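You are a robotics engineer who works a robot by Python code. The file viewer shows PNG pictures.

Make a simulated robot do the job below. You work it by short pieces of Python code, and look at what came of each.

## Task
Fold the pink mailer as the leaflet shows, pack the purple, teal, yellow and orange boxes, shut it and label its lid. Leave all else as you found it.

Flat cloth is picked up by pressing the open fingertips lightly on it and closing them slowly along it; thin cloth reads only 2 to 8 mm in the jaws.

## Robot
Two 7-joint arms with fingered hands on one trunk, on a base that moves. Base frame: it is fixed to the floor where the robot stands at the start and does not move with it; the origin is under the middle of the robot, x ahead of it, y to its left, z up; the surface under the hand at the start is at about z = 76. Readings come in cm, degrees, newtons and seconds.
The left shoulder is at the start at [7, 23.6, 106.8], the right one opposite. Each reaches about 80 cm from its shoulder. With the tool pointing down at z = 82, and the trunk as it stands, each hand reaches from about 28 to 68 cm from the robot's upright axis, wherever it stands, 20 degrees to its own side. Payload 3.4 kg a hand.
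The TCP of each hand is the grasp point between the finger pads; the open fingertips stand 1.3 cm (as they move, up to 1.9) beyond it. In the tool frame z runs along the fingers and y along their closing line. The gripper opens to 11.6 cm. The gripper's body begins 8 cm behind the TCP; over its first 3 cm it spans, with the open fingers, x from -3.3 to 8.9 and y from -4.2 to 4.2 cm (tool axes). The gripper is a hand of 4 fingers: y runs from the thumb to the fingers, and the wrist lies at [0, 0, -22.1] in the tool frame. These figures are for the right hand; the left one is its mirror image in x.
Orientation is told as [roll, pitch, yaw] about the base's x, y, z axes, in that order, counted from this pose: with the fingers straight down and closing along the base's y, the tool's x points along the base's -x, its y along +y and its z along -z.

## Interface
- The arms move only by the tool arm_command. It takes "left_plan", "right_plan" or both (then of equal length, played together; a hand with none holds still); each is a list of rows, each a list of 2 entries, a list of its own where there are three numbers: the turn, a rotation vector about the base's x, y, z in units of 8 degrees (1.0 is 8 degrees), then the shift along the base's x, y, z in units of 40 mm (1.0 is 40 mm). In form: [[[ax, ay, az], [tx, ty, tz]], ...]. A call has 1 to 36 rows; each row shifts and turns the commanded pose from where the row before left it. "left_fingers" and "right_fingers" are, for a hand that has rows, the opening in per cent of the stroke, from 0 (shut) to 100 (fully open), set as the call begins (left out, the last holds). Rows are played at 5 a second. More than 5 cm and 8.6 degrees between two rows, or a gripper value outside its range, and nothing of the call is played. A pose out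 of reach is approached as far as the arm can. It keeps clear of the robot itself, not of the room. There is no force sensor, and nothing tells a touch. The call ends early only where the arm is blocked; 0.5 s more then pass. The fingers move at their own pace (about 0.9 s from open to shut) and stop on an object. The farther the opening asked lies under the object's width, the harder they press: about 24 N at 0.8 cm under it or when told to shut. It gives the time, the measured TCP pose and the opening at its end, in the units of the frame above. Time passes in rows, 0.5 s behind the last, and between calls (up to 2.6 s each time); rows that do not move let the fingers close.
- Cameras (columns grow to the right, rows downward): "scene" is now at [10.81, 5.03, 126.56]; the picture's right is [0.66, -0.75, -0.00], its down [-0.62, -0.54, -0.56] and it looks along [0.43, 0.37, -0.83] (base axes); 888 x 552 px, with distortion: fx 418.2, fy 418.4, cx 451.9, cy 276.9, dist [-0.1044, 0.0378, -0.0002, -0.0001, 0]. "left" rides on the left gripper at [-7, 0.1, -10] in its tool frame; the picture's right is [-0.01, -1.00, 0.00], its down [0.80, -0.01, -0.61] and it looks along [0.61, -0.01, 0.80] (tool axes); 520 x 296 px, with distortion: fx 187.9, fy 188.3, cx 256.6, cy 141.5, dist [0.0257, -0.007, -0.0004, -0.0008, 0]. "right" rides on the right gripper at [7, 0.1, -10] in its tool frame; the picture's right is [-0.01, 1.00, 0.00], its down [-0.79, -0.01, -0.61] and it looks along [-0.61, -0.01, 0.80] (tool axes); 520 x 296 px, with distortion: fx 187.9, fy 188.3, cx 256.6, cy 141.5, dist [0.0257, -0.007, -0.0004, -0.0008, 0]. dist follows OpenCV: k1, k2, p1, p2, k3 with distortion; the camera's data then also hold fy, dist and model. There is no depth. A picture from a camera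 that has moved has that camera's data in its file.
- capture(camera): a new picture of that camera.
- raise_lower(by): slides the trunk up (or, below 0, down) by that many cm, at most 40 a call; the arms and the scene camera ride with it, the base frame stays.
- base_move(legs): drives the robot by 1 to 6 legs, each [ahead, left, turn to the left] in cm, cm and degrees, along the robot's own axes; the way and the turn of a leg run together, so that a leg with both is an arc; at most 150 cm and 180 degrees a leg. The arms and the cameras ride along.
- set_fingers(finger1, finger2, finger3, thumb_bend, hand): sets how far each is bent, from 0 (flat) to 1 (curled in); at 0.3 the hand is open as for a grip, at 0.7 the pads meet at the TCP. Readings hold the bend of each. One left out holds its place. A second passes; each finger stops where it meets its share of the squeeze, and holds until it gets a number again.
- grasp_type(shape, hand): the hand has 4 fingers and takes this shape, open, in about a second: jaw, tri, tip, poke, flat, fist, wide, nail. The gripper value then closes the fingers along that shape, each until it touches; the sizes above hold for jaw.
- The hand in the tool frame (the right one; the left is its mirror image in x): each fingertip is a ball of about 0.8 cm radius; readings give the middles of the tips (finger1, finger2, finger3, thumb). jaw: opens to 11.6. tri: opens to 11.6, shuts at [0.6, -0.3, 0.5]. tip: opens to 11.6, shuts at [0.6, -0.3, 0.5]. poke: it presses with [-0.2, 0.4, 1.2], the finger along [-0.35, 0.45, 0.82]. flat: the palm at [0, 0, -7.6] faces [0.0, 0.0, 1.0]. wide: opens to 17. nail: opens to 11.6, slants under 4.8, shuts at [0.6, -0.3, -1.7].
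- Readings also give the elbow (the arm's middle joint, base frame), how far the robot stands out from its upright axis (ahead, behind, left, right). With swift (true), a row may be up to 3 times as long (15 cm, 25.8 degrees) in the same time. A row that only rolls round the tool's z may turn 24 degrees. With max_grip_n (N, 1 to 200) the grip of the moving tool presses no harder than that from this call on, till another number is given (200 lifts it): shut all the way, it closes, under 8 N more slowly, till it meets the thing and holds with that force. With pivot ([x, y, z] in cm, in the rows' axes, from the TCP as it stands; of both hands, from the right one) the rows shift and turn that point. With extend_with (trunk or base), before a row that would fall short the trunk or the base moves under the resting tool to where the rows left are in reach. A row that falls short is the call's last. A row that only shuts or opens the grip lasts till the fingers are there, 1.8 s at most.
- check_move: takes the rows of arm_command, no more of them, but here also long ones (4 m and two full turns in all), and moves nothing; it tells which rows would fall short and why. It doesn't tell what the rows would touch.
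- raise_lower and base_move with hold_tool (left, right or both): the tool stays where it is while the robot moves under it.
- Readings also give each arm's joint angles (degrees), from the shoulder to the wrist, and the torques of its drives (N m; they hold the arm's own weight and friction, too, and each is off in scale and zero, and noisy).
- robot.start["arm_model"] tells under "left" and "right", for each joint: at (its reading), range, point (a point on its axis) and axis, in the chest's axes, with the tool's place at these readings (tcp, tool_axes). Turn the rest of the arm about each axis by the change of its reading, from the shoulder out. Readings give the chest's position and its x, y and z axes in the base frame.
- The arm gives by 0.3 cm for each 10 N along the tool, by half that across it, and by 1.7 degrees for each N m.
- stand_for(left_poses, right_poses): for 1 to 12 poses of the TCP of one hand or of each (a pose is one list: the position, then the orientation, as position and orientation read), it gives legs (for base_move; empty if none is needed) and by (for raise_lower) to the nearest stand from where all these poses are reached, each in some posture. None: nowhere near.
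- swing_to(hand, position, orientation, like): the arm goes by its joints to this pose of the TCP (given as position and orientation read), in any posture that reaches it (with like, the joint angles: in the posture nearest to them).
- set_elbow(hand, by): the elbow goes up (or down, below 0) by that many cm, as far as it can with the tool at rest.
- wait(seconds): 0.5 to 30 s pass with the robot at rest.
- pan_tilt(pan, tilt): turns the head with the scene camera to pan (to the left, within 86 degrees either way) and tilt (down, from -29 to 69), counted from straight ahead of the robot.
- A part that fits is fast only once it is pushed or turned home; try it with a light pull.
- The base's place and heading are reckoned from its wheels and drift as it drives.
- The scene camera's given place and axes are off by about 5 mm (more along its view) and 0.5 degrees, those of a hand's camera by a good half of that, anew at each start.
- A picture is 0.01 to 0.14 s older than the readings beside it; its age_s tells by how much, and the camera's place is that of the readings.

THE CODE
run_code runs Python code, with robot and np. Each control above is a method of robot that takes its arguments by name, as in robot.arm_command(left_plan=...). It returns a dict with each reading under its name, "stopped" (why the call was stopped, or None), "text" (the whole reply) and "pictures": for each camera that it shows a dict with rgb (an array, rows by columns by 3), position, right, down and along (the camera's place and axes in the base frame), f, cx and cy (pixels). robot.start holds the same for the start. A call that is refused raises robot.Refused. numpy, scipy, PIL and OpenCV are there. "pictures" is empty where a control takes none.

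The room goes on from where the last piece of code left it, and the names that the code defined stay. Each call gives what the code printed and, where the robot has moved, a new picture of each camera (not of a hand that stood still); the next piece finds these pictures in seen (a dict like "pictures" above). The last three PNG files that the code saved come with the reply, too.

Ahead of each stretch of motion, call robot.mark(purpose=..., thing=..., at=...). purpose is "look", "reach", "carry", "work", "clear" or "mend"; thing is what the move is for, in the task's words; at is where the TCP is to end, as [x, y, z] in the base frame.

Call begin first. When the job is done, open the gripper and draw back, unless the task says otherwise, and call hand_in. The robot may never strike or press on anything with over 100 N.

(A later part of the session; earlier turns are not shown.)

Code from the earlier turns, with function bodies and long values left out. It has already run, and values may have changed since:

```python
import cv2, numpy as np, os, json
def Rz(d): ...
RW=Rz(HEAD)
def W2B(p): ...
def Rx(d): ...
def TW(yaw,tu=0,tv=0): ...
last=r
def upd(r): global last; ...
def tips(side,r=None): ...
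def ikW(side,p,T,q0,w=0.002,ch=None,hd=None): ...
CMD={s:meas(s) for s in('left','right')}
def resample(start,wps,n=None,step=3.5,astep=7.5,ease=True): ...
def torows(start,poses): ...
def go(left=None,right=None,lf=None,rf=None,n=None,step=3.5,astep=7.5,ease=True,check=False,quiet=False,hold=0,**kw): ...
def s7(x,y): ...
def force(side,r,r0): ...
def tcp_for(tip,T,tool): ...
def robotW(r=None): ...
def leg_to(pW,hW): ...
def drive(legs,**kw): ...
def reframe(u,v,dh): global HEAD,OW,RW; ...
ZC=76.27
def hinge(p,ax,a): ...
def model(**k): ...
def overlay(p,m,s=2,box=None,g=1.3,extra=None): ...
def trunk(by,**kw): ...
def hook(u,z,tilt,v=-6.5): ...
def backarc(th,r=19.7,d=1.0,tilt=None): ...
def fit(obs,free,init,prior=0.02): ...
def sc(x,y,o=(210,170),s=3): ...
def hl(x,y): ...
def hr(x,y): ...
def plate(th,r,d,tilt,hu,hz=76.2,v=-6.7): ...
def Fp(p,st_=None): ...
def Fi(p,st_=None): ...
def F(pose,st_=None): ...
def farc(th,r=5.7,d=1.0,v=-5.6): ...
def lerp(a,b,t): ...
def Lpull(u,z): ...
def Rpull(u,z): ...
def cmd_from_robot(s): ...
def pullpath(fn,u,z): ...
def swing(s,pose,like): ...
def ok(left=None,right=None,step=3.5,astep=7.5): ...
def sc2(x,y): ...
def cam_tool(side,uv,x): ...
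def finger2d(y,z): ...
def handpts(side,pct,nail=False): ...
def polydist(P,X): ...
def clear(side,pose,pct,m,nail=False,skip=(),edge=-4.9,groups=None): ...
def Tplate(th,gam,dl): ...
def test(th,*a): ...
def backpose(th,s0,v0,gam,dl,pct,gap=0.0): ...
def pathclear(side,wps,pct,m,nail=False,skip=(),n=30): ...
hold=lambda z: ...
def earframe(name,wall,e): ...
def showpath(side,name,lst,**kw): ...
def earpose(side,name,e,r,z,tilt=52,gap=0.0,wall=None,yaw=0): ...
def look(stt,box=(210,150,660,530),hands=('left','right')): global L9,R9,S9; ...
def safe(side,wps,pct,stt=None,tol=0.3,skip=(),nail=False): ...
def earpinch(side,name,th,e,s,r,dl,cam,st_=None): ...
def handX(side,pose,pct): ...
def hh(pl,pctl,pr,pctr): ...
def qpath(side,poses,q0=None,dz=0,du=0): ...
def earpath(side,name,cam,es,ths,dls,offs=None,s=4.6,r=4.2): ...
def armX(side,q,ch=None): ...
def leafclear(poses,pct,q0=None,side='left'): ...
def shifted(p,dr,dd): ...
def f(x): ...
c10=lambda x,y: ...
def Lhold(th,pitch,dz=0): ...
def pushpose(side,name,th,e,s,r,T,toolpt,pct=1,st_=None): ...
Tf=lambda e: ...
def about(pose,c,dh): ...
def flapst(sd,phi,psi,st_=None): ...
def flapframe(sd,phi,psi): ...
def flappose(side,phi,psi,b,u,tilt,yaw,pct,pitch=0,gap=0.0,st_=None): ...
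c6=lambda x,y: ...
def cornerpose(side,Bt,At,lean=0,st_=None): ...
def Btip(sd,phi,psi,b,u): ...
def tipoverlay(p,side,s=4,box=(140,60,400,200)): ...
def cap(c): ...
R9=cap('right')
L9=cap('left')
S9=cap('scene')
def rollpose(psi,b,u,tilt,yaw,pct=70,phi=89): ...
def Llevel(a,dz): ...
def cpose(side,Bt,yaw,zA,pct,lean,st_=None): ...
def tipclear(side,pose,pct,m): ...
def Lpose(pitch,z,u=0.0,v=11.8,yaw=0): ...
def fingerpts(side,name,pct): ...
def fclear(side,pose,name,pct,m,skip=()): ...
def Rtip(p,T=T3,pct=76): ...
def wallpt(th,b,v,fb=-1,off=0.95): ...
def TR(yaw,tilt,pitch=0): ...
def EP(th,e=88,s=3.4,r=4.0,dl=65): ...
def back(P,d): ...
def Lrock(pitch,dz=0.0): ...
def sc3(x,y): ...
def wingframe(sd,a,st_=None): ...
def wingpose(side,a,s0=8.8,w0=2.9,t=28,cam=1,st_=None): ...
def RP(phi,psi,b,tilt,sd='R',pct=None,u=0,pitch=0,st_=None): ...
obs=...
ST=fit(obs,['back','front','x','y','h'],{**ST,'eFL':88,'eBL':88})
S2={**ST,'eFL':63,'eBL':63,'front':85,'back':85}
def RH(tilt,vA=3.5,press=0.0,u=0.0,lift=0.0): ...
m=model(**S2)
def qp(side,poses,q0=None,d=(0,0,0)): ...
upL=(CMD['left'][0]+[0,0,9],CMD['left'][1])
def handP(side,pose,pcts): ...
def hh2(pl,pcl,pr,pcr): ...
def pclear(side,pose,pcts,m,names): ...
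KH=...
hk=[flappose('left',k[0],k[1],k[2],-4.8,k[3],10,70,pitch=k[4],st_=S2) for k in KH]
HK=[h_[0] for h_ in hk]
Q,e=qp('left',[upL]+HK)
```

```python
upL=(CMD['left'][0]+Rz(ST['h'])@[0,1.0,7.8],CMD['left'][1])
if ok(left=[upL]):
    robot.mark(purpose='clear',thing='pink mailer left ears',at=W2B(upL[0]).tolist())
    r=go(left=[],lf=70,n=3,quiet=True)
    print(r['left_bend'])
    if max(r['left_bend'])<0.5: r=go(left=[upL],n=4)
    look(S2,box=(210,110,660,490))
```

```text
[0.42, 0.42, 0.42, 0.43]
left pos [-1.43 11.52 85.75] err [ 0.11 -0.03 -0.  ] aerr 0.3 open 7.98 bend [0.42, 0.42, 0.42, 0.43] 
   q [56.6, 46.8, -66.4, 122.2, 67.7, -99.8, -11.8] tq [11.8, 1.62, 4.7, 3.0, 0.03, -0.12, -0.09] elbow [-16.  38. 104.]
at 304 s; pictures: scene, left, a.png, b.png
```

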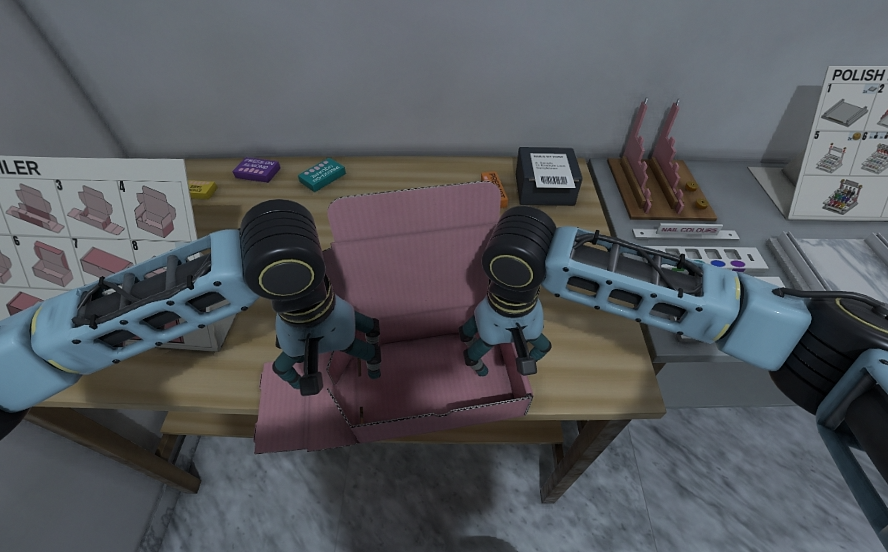

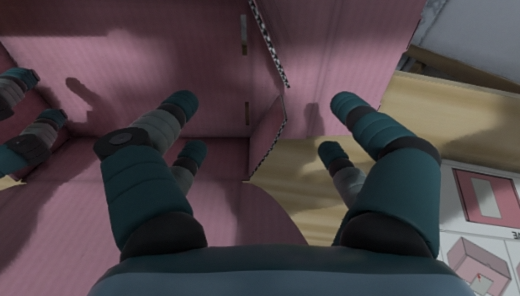

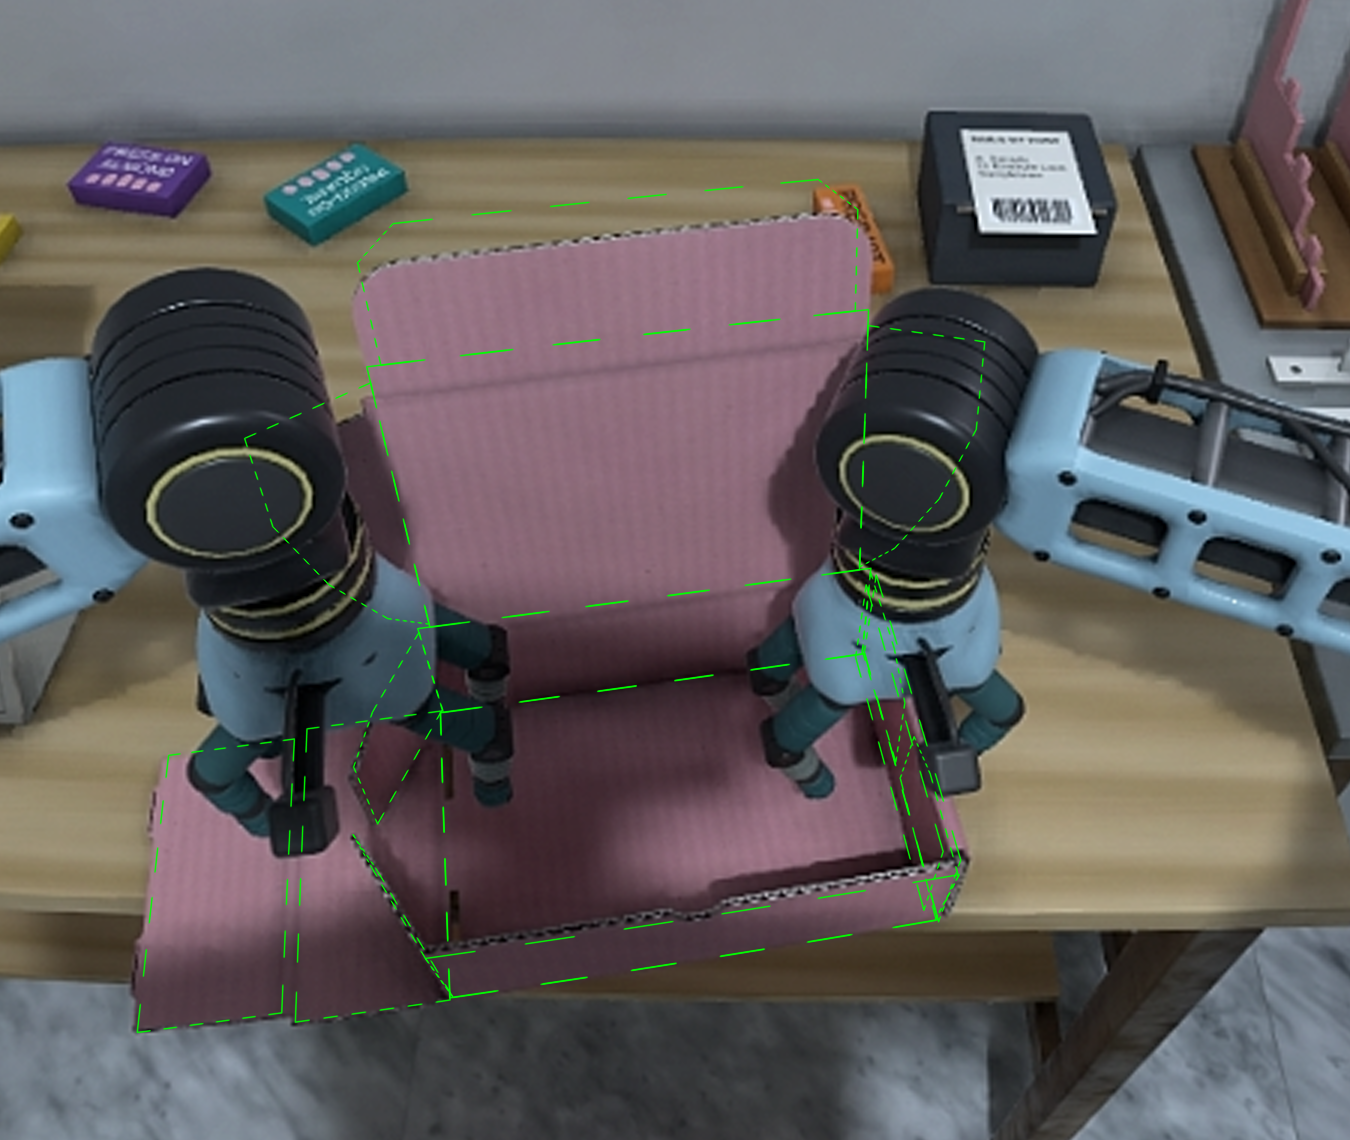

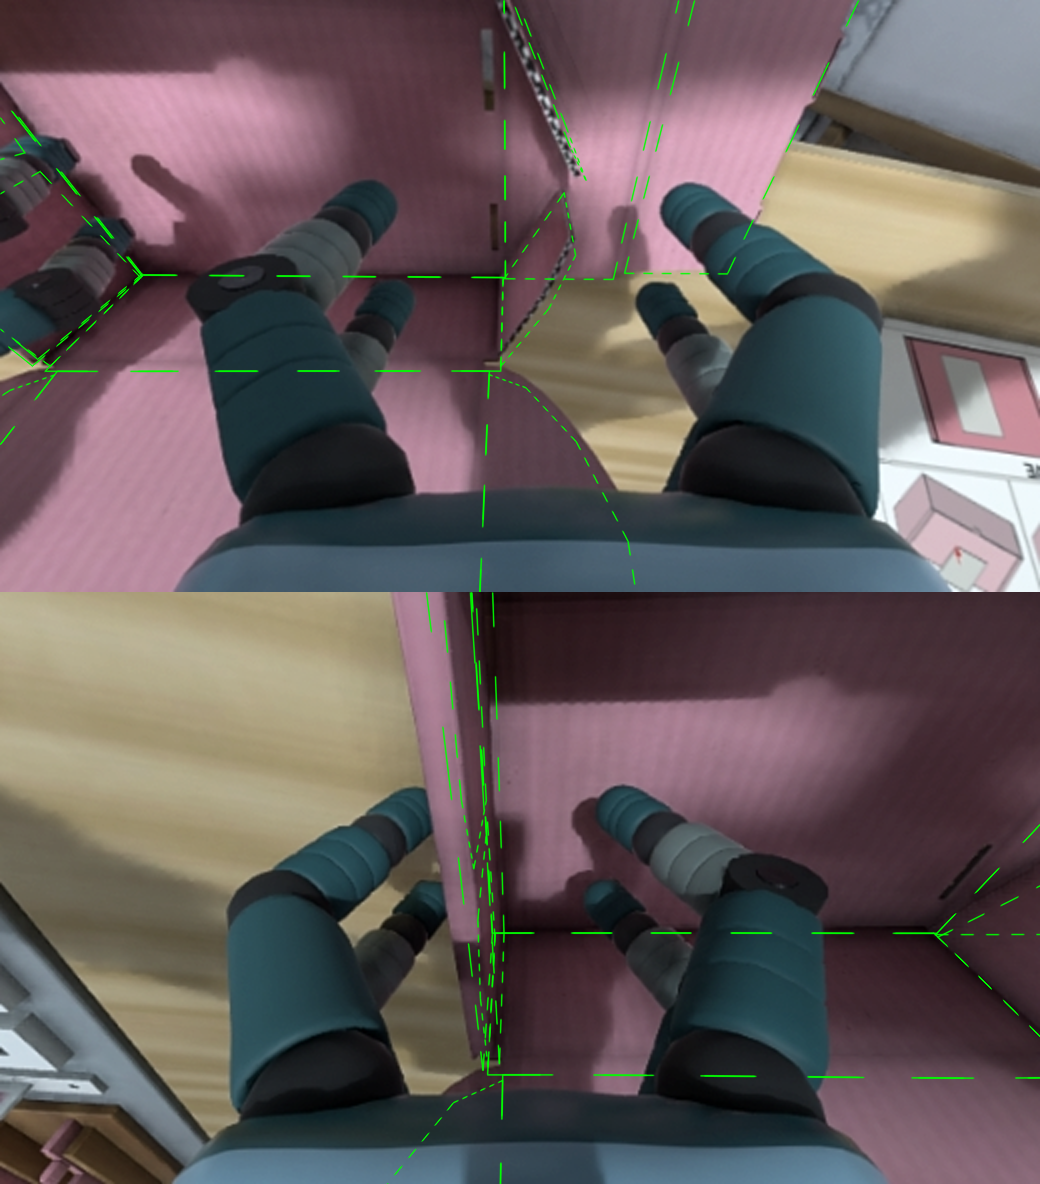

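```python
ST.update(eFL=63,eBL=64,front=89,back=90.5,oR=87)
S2=dict(ST);m=model(**ST);Rh=Rz(ST['h'])
hk=[flappose('left',k[0],k[1],k[2],-4.8,k[3],10,70,pitch=k[4]) for k in KH];HK=[h_[0] for h_ in hk]
preH=(HK[0][0]+Rh@[0,3.3,0.3],HK[0][1])
l1=F((np.array([-3.5,22,86.0]),Rz(4)@Rx(-18)@TW(180,-8)));l2=F((np.array([-7.0,31,79.0]),Rz(9)@Rx(-40)@TW(180,-8)))
Lw=[l1,l2,preH]
r1=(CMD['right'][0]+[0,0,6.0],CMD['right'][1]);r2=F((np.array([0,-3.0,88.3]),Rx(6)@TW(0)));r3=RH(13,4.3,lift=6.5)
Rw=[r1,r2,r3]
print(pathclear('left',Lw,70,m),leafclear(resample(CMD['left'],Lw,10,ease=False),70))
sv=CMD['right'];print(pathclear('right',[r1],42,m));CMD['right']=r1;print(pathclear('right',[r2,r3],100,m));CMD['right']=sv
n=14;A=resample(CMD['left'],Lw,n);B=resample(CMD['right'],Rw,n);print([hh(a,70,b,100) for a,b in zip(A,B)])
print(qp('left',Lw)[0].round(),ok(left=Lw+HK,right=Rw))
```

```text
{'tip+': (1.0, 'iL')} (12.8, 0.0)
{'tip-': (0.5, 'oR'), 'mid-': (0.7, 'oR')}
{}
[11.5, 13.3, 15.3, 16.1, 16.3, 16.2, 16.3, 16.4, 16.5, 16.7, 15.9, 15.4, 15.2, 15.3]
right hand would fall short: row 8 (row 8: the arm would meet the other arm; short by 1.6 cm and 1.0 degrees; the last pose is in reach with the trunk moved by -30.0 cm; with extend_with the robot looks for a place from which the rows are in reach)
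[[  45.   83.  -58.  128.   95.  -72.  -37.]
 [  39.  101.  -82.  114.  136.  -45.  -97.]
 [  34.   89.  -92.   98.  162.  -40. -129.]] False
at 304 s; pictures: scene
```

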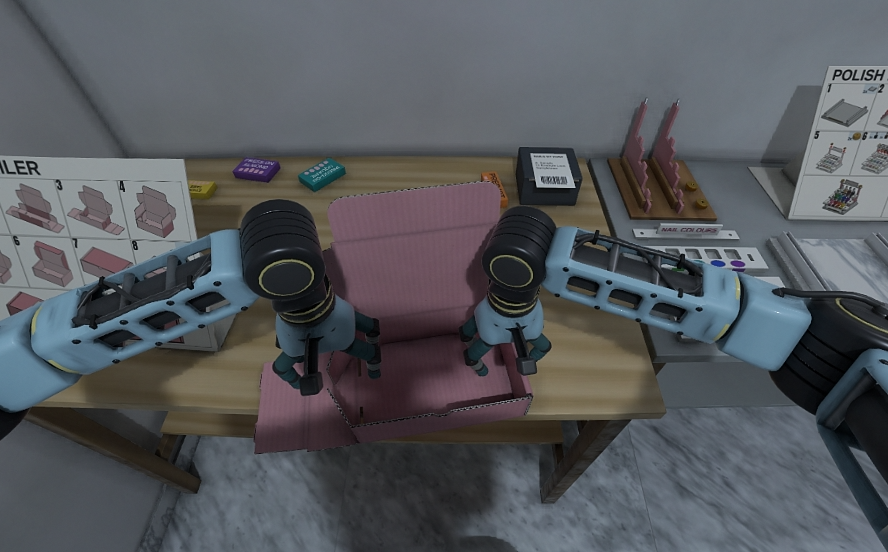

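```python
def ok2(left,right,n):
    t=robot.check_move(left_plan=torows(CMD['left'],resample(CMD['left'],left,n)),right_plan=torows(CMD['right'],resample(CMD['right'],right,n)))['text']
    print(t.split('\n')[0][:300]);return t.startswith('every row')
n=max(resample(CMD['left'],Lw),resample(CMD['right'],Rw));print(n)
if ok2(Lw,Rw,n):
    robot.mark(purpose='reach',thing='pink mailer left side flap and left ears',at=W2B(preH[0]).tolist())
    r=go(left=Lw,right=Rw,rf=100,n=n)
    look(ST,box=(150,130,600,510))
```

```text
10
every row is in reach
left pos [-11.62  29.19  71.32] err [0.11 0.01 0.29] aerr 0.6 open 7.99 bend [0.42, 0.42, 0.42, 0.43] 
   q [27.4, 89.6, -84.1, 99.7, 159.2, -38.9, -126.3] tq [4.84, 8.64, 3.19, 1.6, 0.17, -0.33, 0.0] elbow [-33.  47. 112.]
right pos [-0.63  9.66 85.58] err [ 0.17 -0.09  0.04] aerr 0.4 open 11.5 bend [0.3, 0.3, 0.3, 0.31] 
   q [66.0, 0.1, -77.1, 83.5, 69.1, -86.9, -20.8] tq [11.32, -2.48, 5.4, 1.82, 0.08, 0.18, -0.03] elbow [ -8. -25. 104.]
at 307 s; pictures: scene, right, left, a.png, b.png
```

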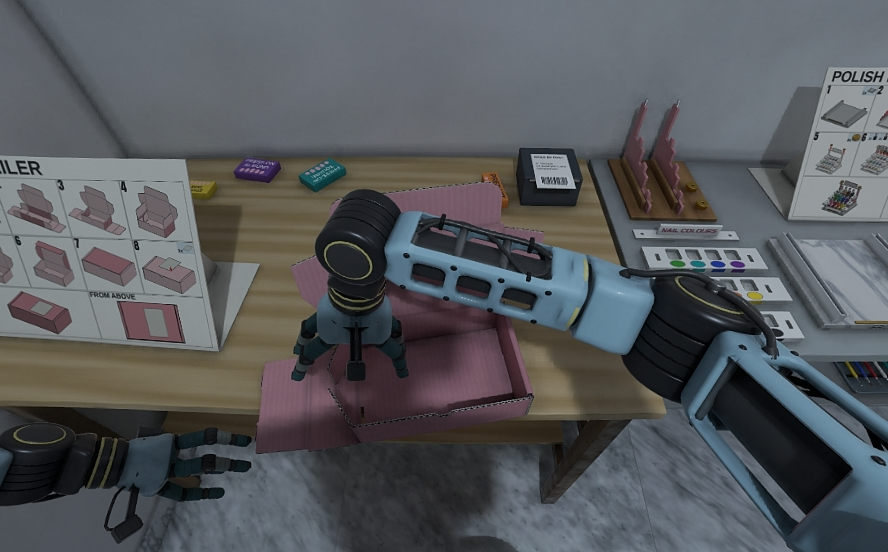

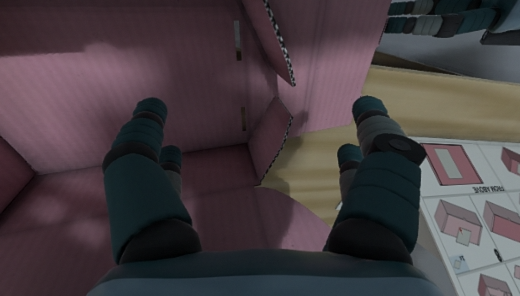

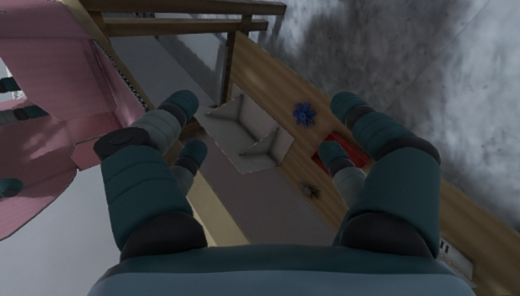

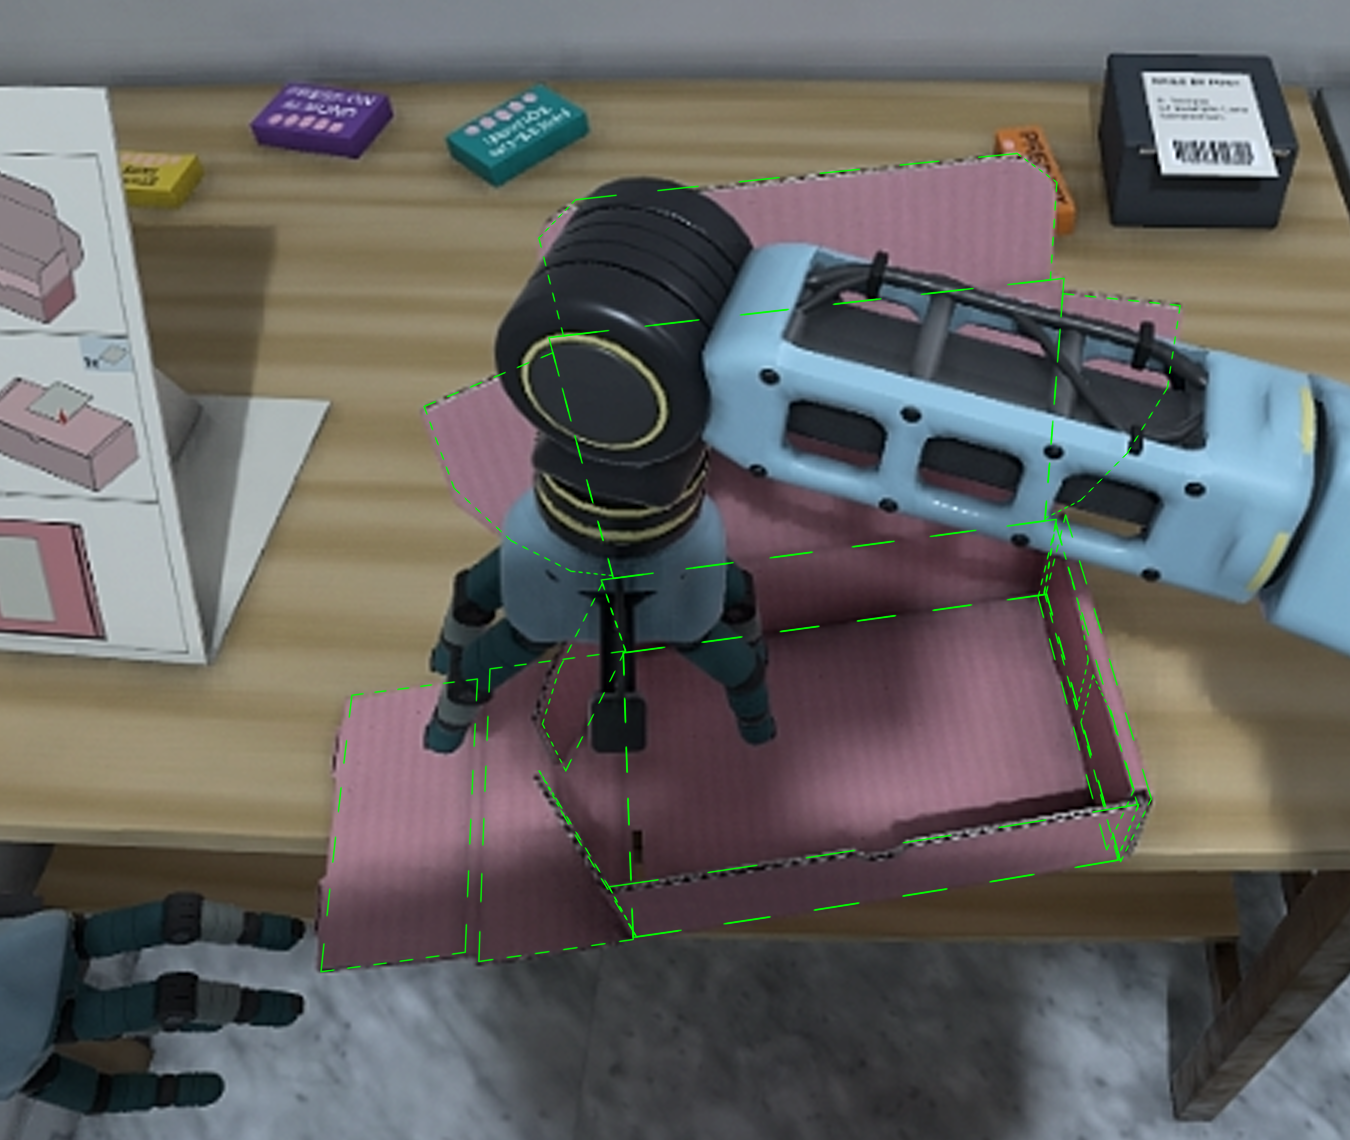

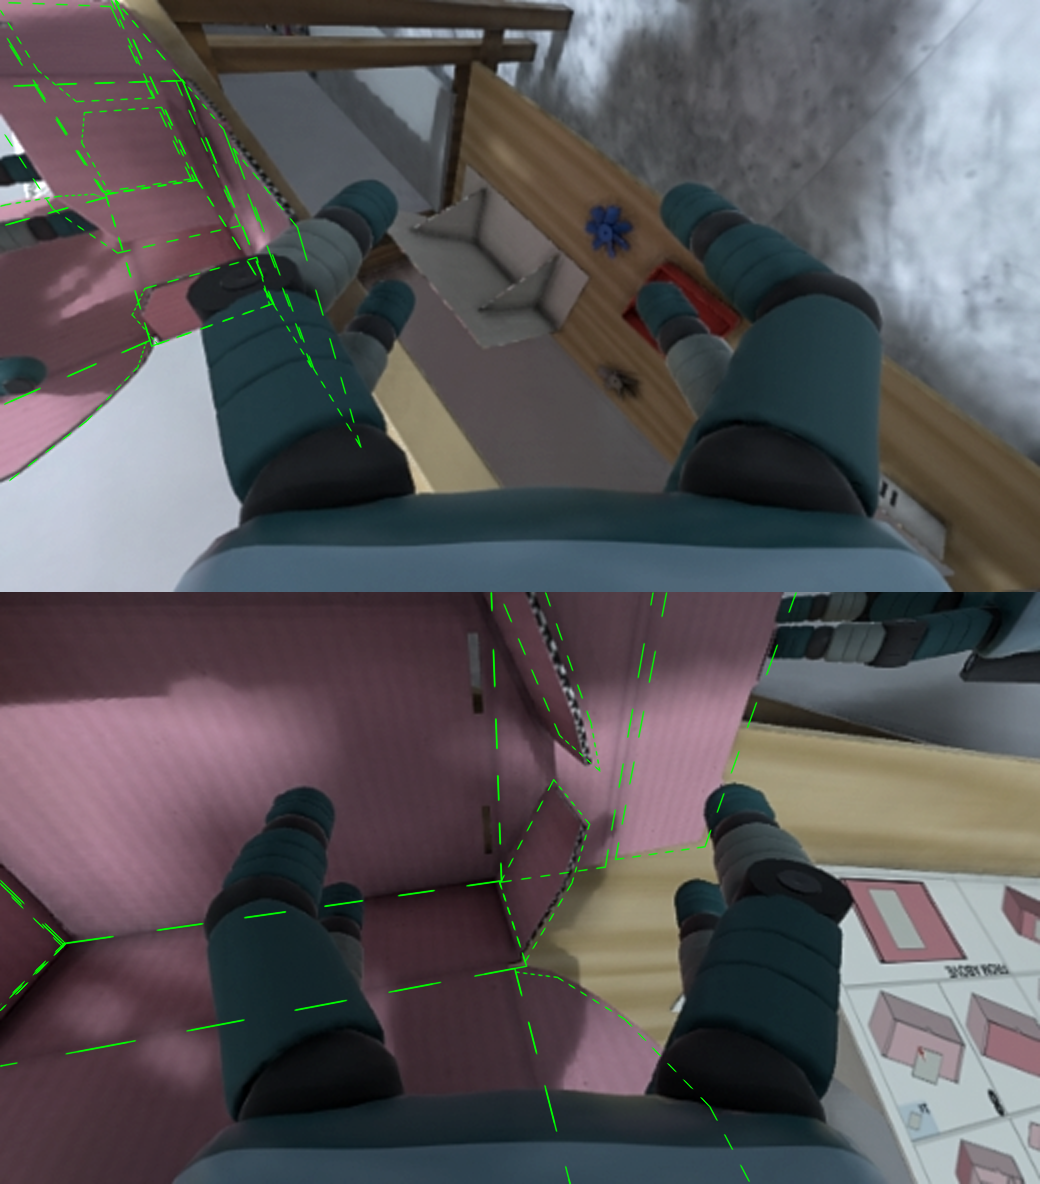

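```python
Rp=RH(13,4.4,press=0.95)
H0=(HK[0][0]+[0,0,-0.3],HK[0][1])
if ok2([H0],[Rp],7):
    rb=last
    r=go(left=[H0],right=[Rp],n=7)
    print(force('right',r,rb),np.round([Fi(p) for p in tips('right')],2),np.round([Fi(p) for p in tips('left')],2))
    robot.mark(purpose='work',thing='pink mailer left ears',at=W2B(Rp[0]).tolist())
    r=upd(robot.set_fingers(finger1=0.76,finger2=0.76,hand='right'))
    print(r['right_bend'],force('right',r,rb),np.round([Fi(p) for p in tips('right')],2))
    look({**ST,'eFL':105,'eBL':105},box=(150,130,600,510))
```

```text
every row is in reach
left pos [-10.97  25.81  70.45] err [ 0.16 -0.12  0.02] aerr 0.4 open 8.12 bend [0.42, 0.42, 0.42, 0.43] 
   q [27.3, 86.6, -83.7, 102.6, 155.5, -33.6, -122.0] tq [5.41, 7.36, 3.29, 2.11, 0.26, -0.41, -0.06] elbow [-32.  47. 110.]
right pos [-0.86  9.96 78.73] err [-0.05  0.12  0.64] aerr 1.7 open 11.59 bend [0.3, 0.3, 0.3, 0.28] 
   q [60.7, -1.6, -82.0, 77.0, 64.2, -80.8, -23.8] tq [5.83, 0.09, 0.83, -0.37, 0.21, -0.19, 0.04] elbow [ -9. -24. 101.]
[ -1.05   0.96 -15.33] [[-1.92 17.38 79.6 ]
 [ 1.93 17.39 79.66]
 [ 1.92  4.52 76.91]
 [-1.88  4.43 76.9 ]] [[-8.47 24.42 73.76]
 [-4.72 24.85 73.62]
 [-5.77 31.32 66.44]
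 [-9.53 30.85 66.7 ]]
[0.53, 0.53, 0.3, 0.28] [ -1.26   1.53 -15.72] [[-2.   14.15 78.24]
 [ 1.85 14.   78.28]
 [ 1.92  4.51 76.91]
 [-1.88  4.43 76.9 ]]
at 311 s; pictures: scene, right, left, a.png, b.png
```

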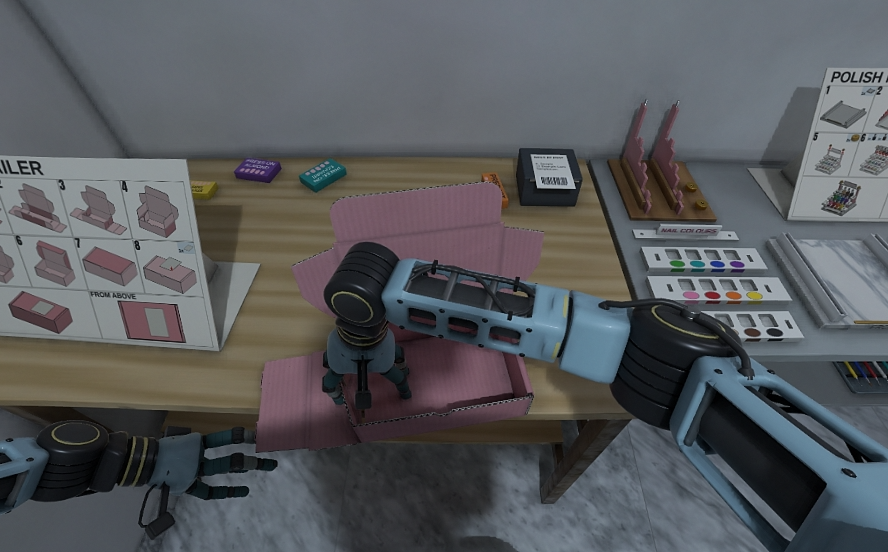

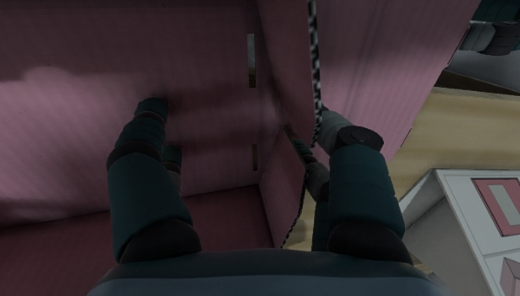

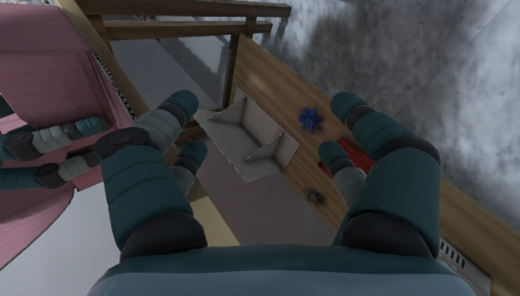

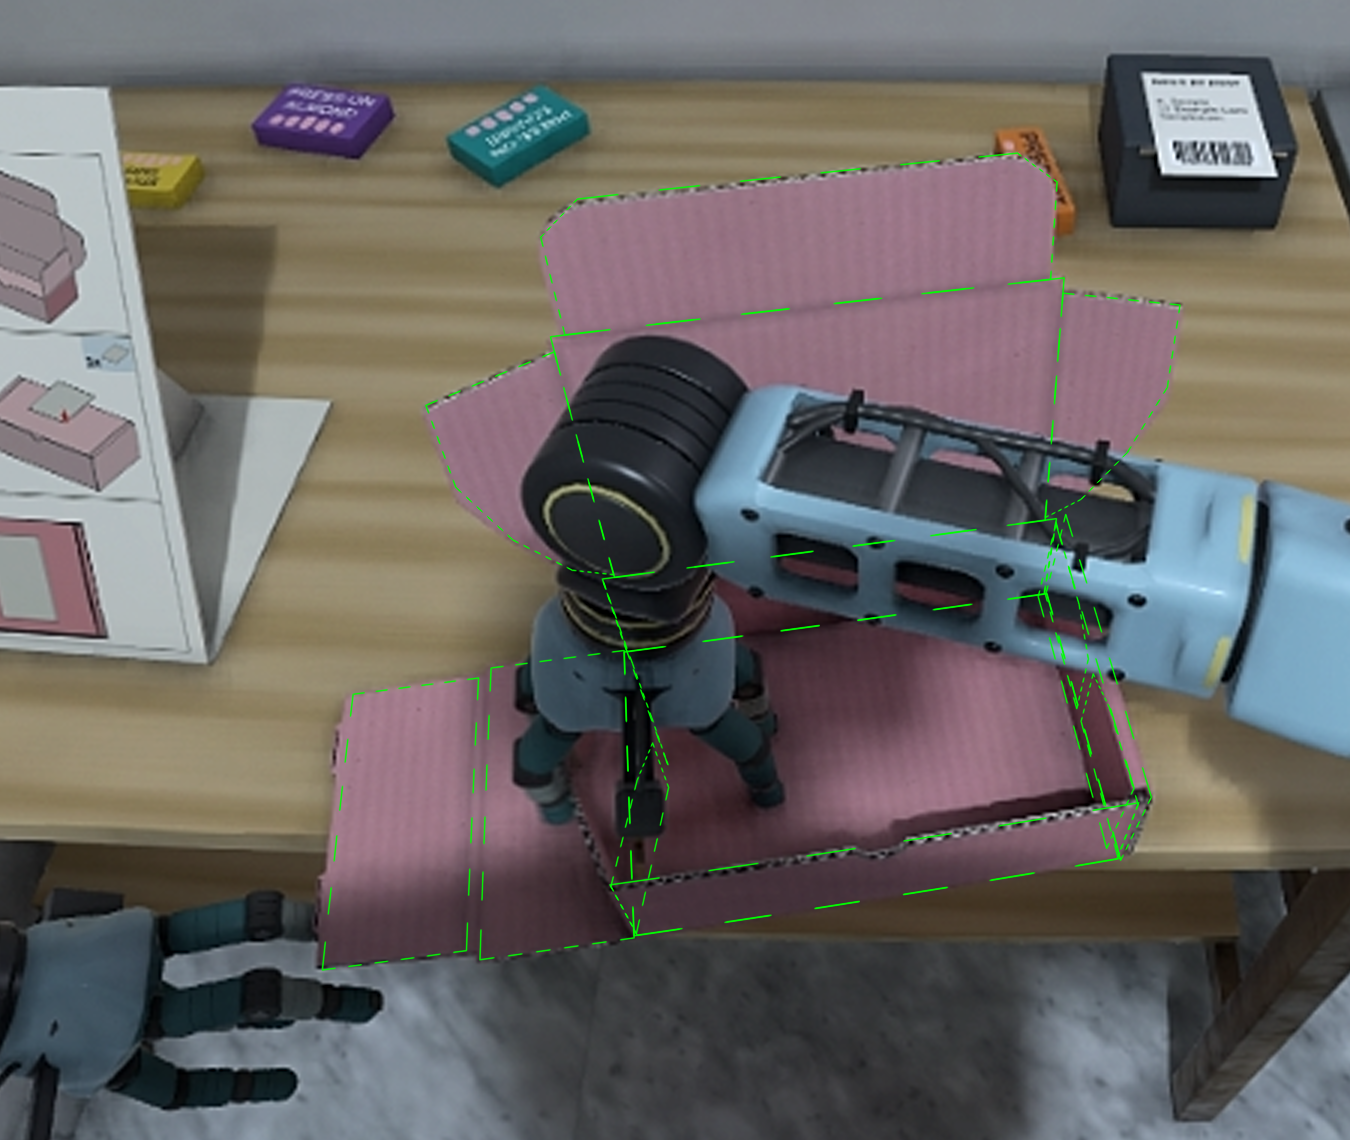

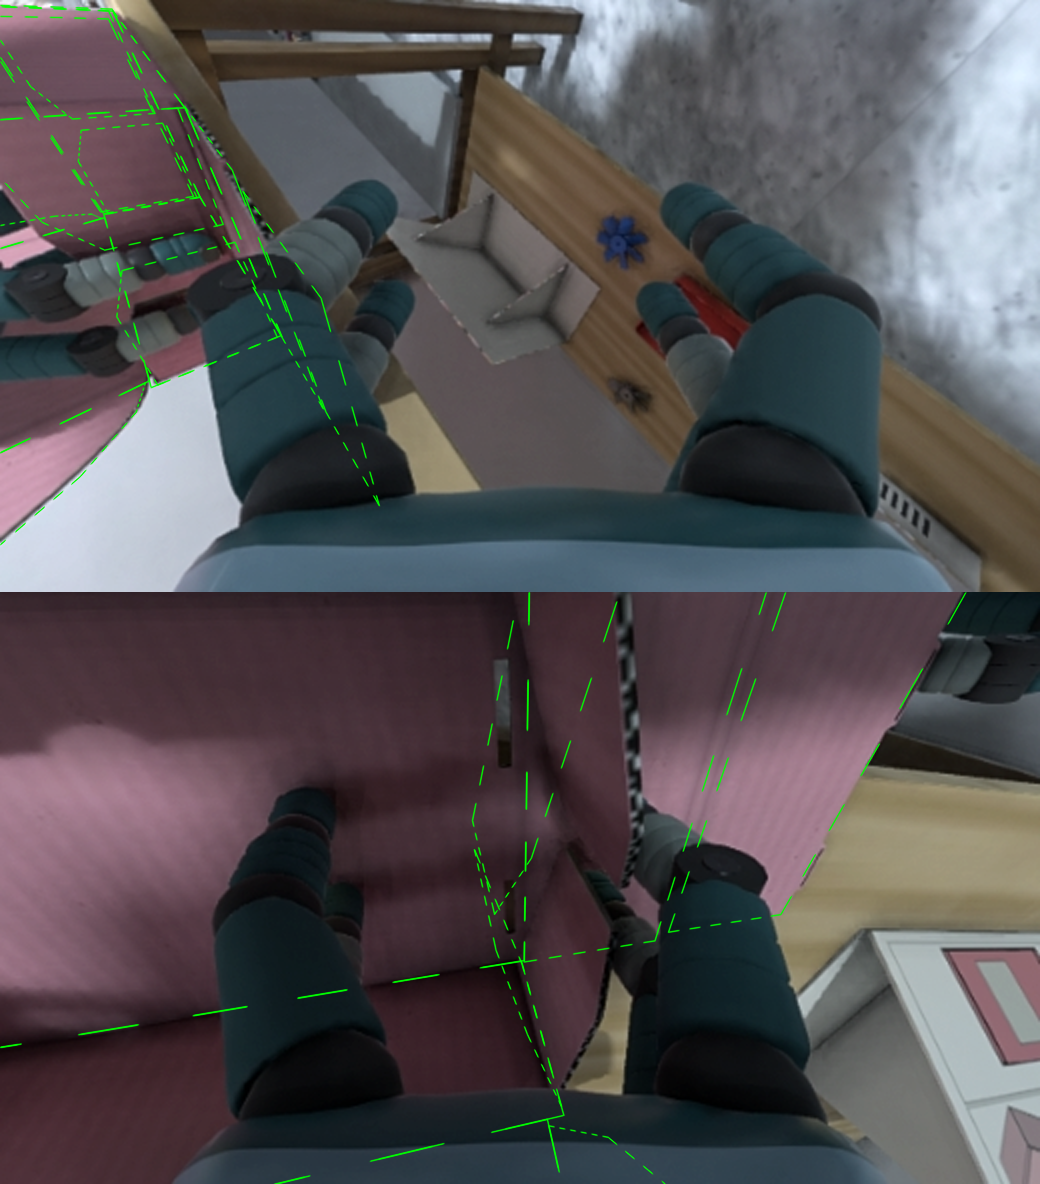

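```python
r=upd(robot.wait(seconds=1.0))
print(r['clock'],r['right_bend'],force('right',r,rb),np.round([Fi(p) for p in tips('right')],2))
```

```text
312.2 [0.56, 0.56, 0.3, 0.28] [ -1.31   1.55 -16.34] [[-1.98 13.69 78.22]
 [ 1.87 13.55 78.2 ]
 [ 1.92  4.51 76.91]
 [-1.88  4.43 76.9 ]]
at 312 s; pictures: scene
```

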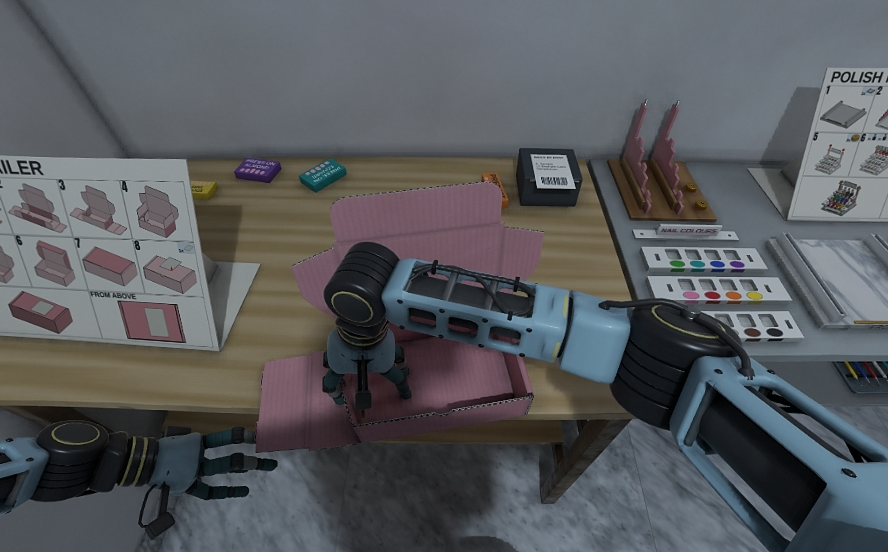

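```python
r=upd(robot.set_fingers(finger1=0.78,finger2=0.78,hand='right'))
print(r['clock'],r['right_bend'],force('right',r,rb),np.round([Fi(p) for p in tips('right')],2))
look({**ST,'eFL':100,'eBL':100},box=(150,130,600,510),hands=('right',))
```

```text
313.3 [0.75, 0.75, 0.3, 0.28] [ -1.47   0.7  -15.89] [[-2.   10.64 78.69]
 [ 1.9  10.55 78.56]
 [ 1.92  4.52 76.91]
 [-1.88  4.43 76.9 ]]
at 314 s; pictures: scene, right, a.png, b.png
```

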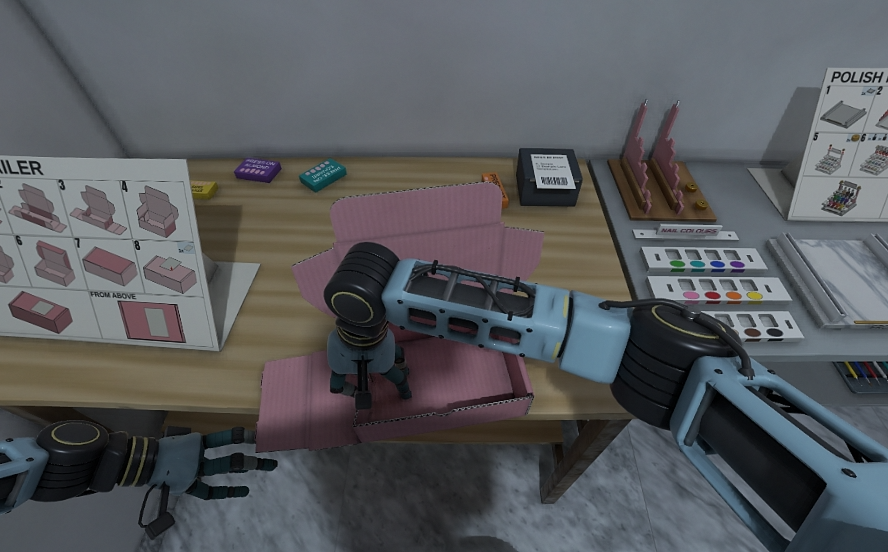

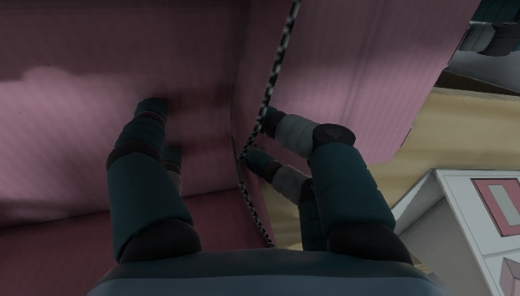

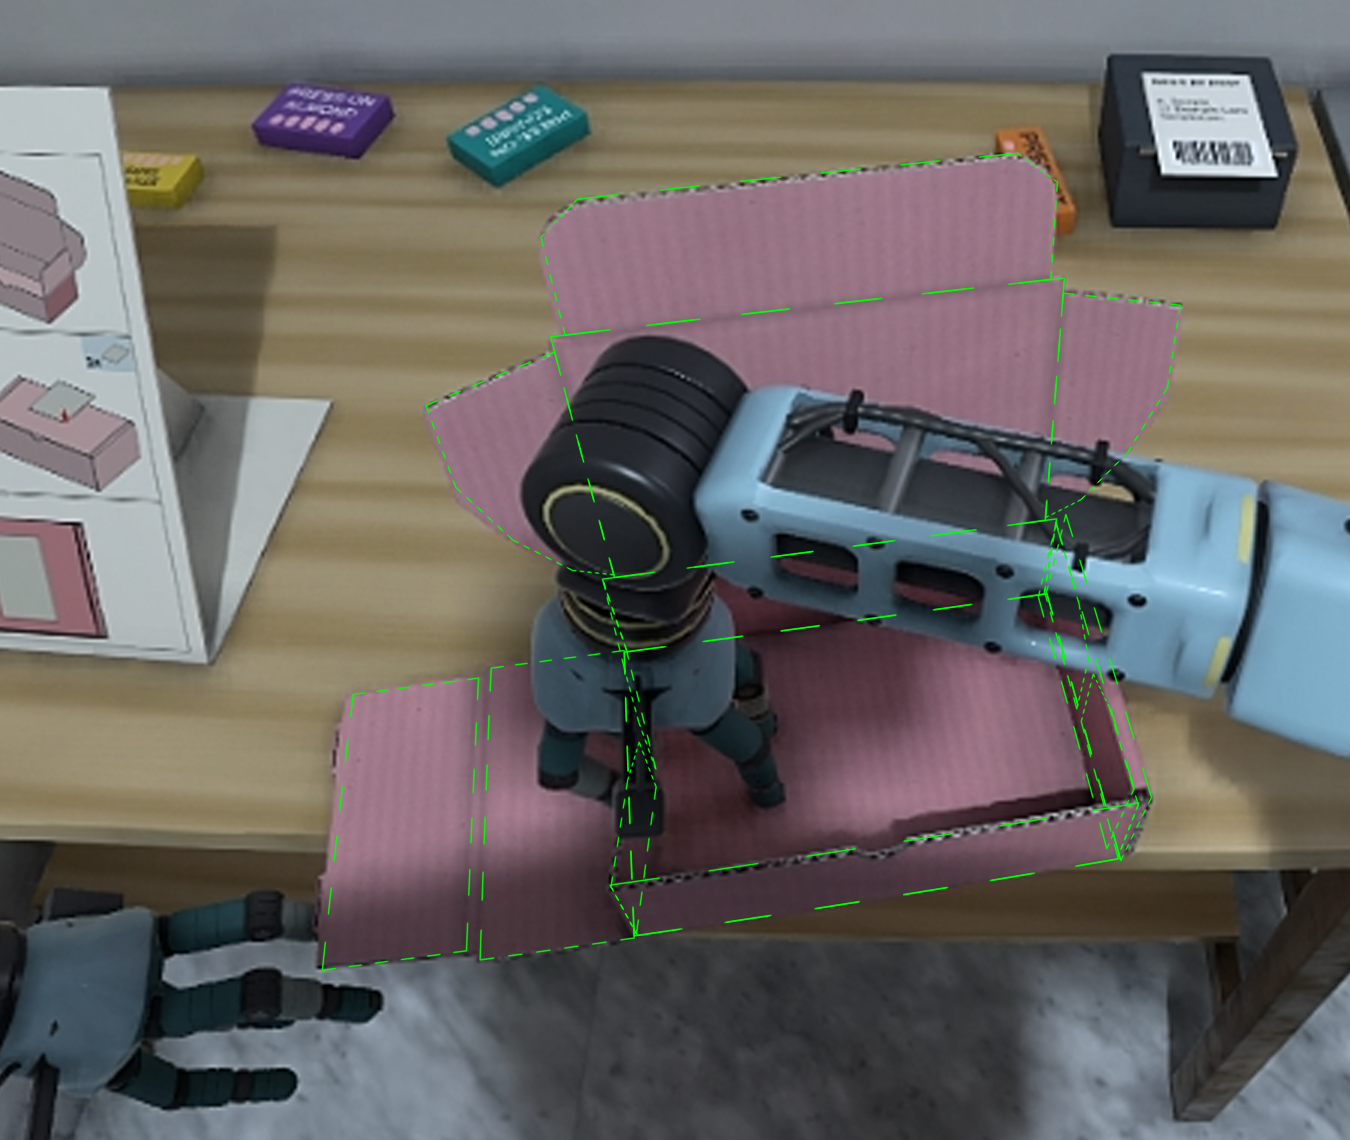

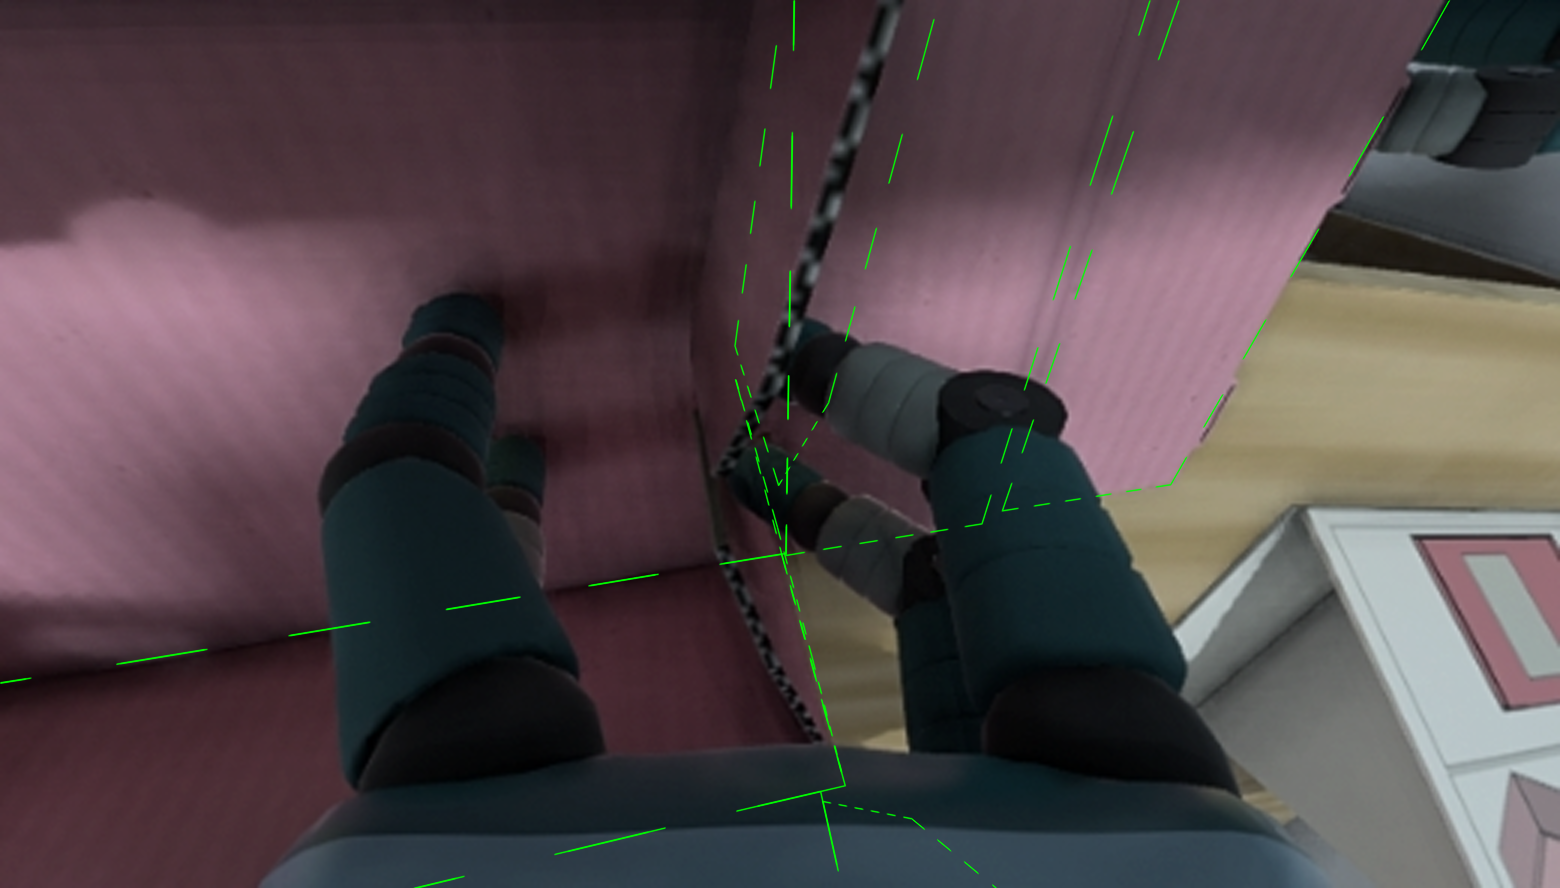

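```python
Rq=RH(28,4.25,press=1.1)
if ok2(HK[:4],[Rq],12):
    robot.mark(purpose='work',thing='pink mailer left side wall',at=W2B(HK[5][0]).tolist())
    r=go(left=HK[:4],right=[Rq],n=12)
    print(r['right_bend'],np.round([Fi(p) for p in tips('right')],2),np.round([Fi(p) for p in tips('left')],2))
    look({**flapst('L',45,18),'eFL':112,'eBL':112},box=(150,130,600,510))
```

```text
every row is in reach
left pos [-10.23  21.86  83.68] err [ 0.12 -0.06  0.08] aerr 0.3 open 8.04 bend [0.42, 0.42, 0.42, 0.43] 
   q [36.8, 94.9, -66.4, 121.8, 123.9, -54.6, -70.9] tq [6.0, 5.71, 4.28, 1.78, 0.56, -0.05, -0.12] elbow [-33.  47. 115.]
right pos [-0.71  9.08 80.38] err [-0.05  0.1   0.87] aerr 2.0 open 4.21 bend [0.8, 0.8, 0.3, 0.29] 
   q [56.5, 9.7, -77.0, 87.3, 69.1, -71.0, -29.0] tq [3.54, 0.87, -0.99, -0.19, -0.14, -0.24, -0.11] elbow [-10. -29. 100.]
[0.8, 0.8, 0.3, 0.29] [[-1.88  8.7  80.49]
 [ 1.79  8.75 80.46]
 [ 1.92  4.3  77.02]
 [-1.82  4.36 77.06]] [[-8.42 20.16 86.69]
 [-4.62 20.02 85.89]
 [-6.01 27.68 79.89]
 [-9.68 27.68 80.85]]
at 317 s; pictures: scene, right, left, a.png, b.png
```

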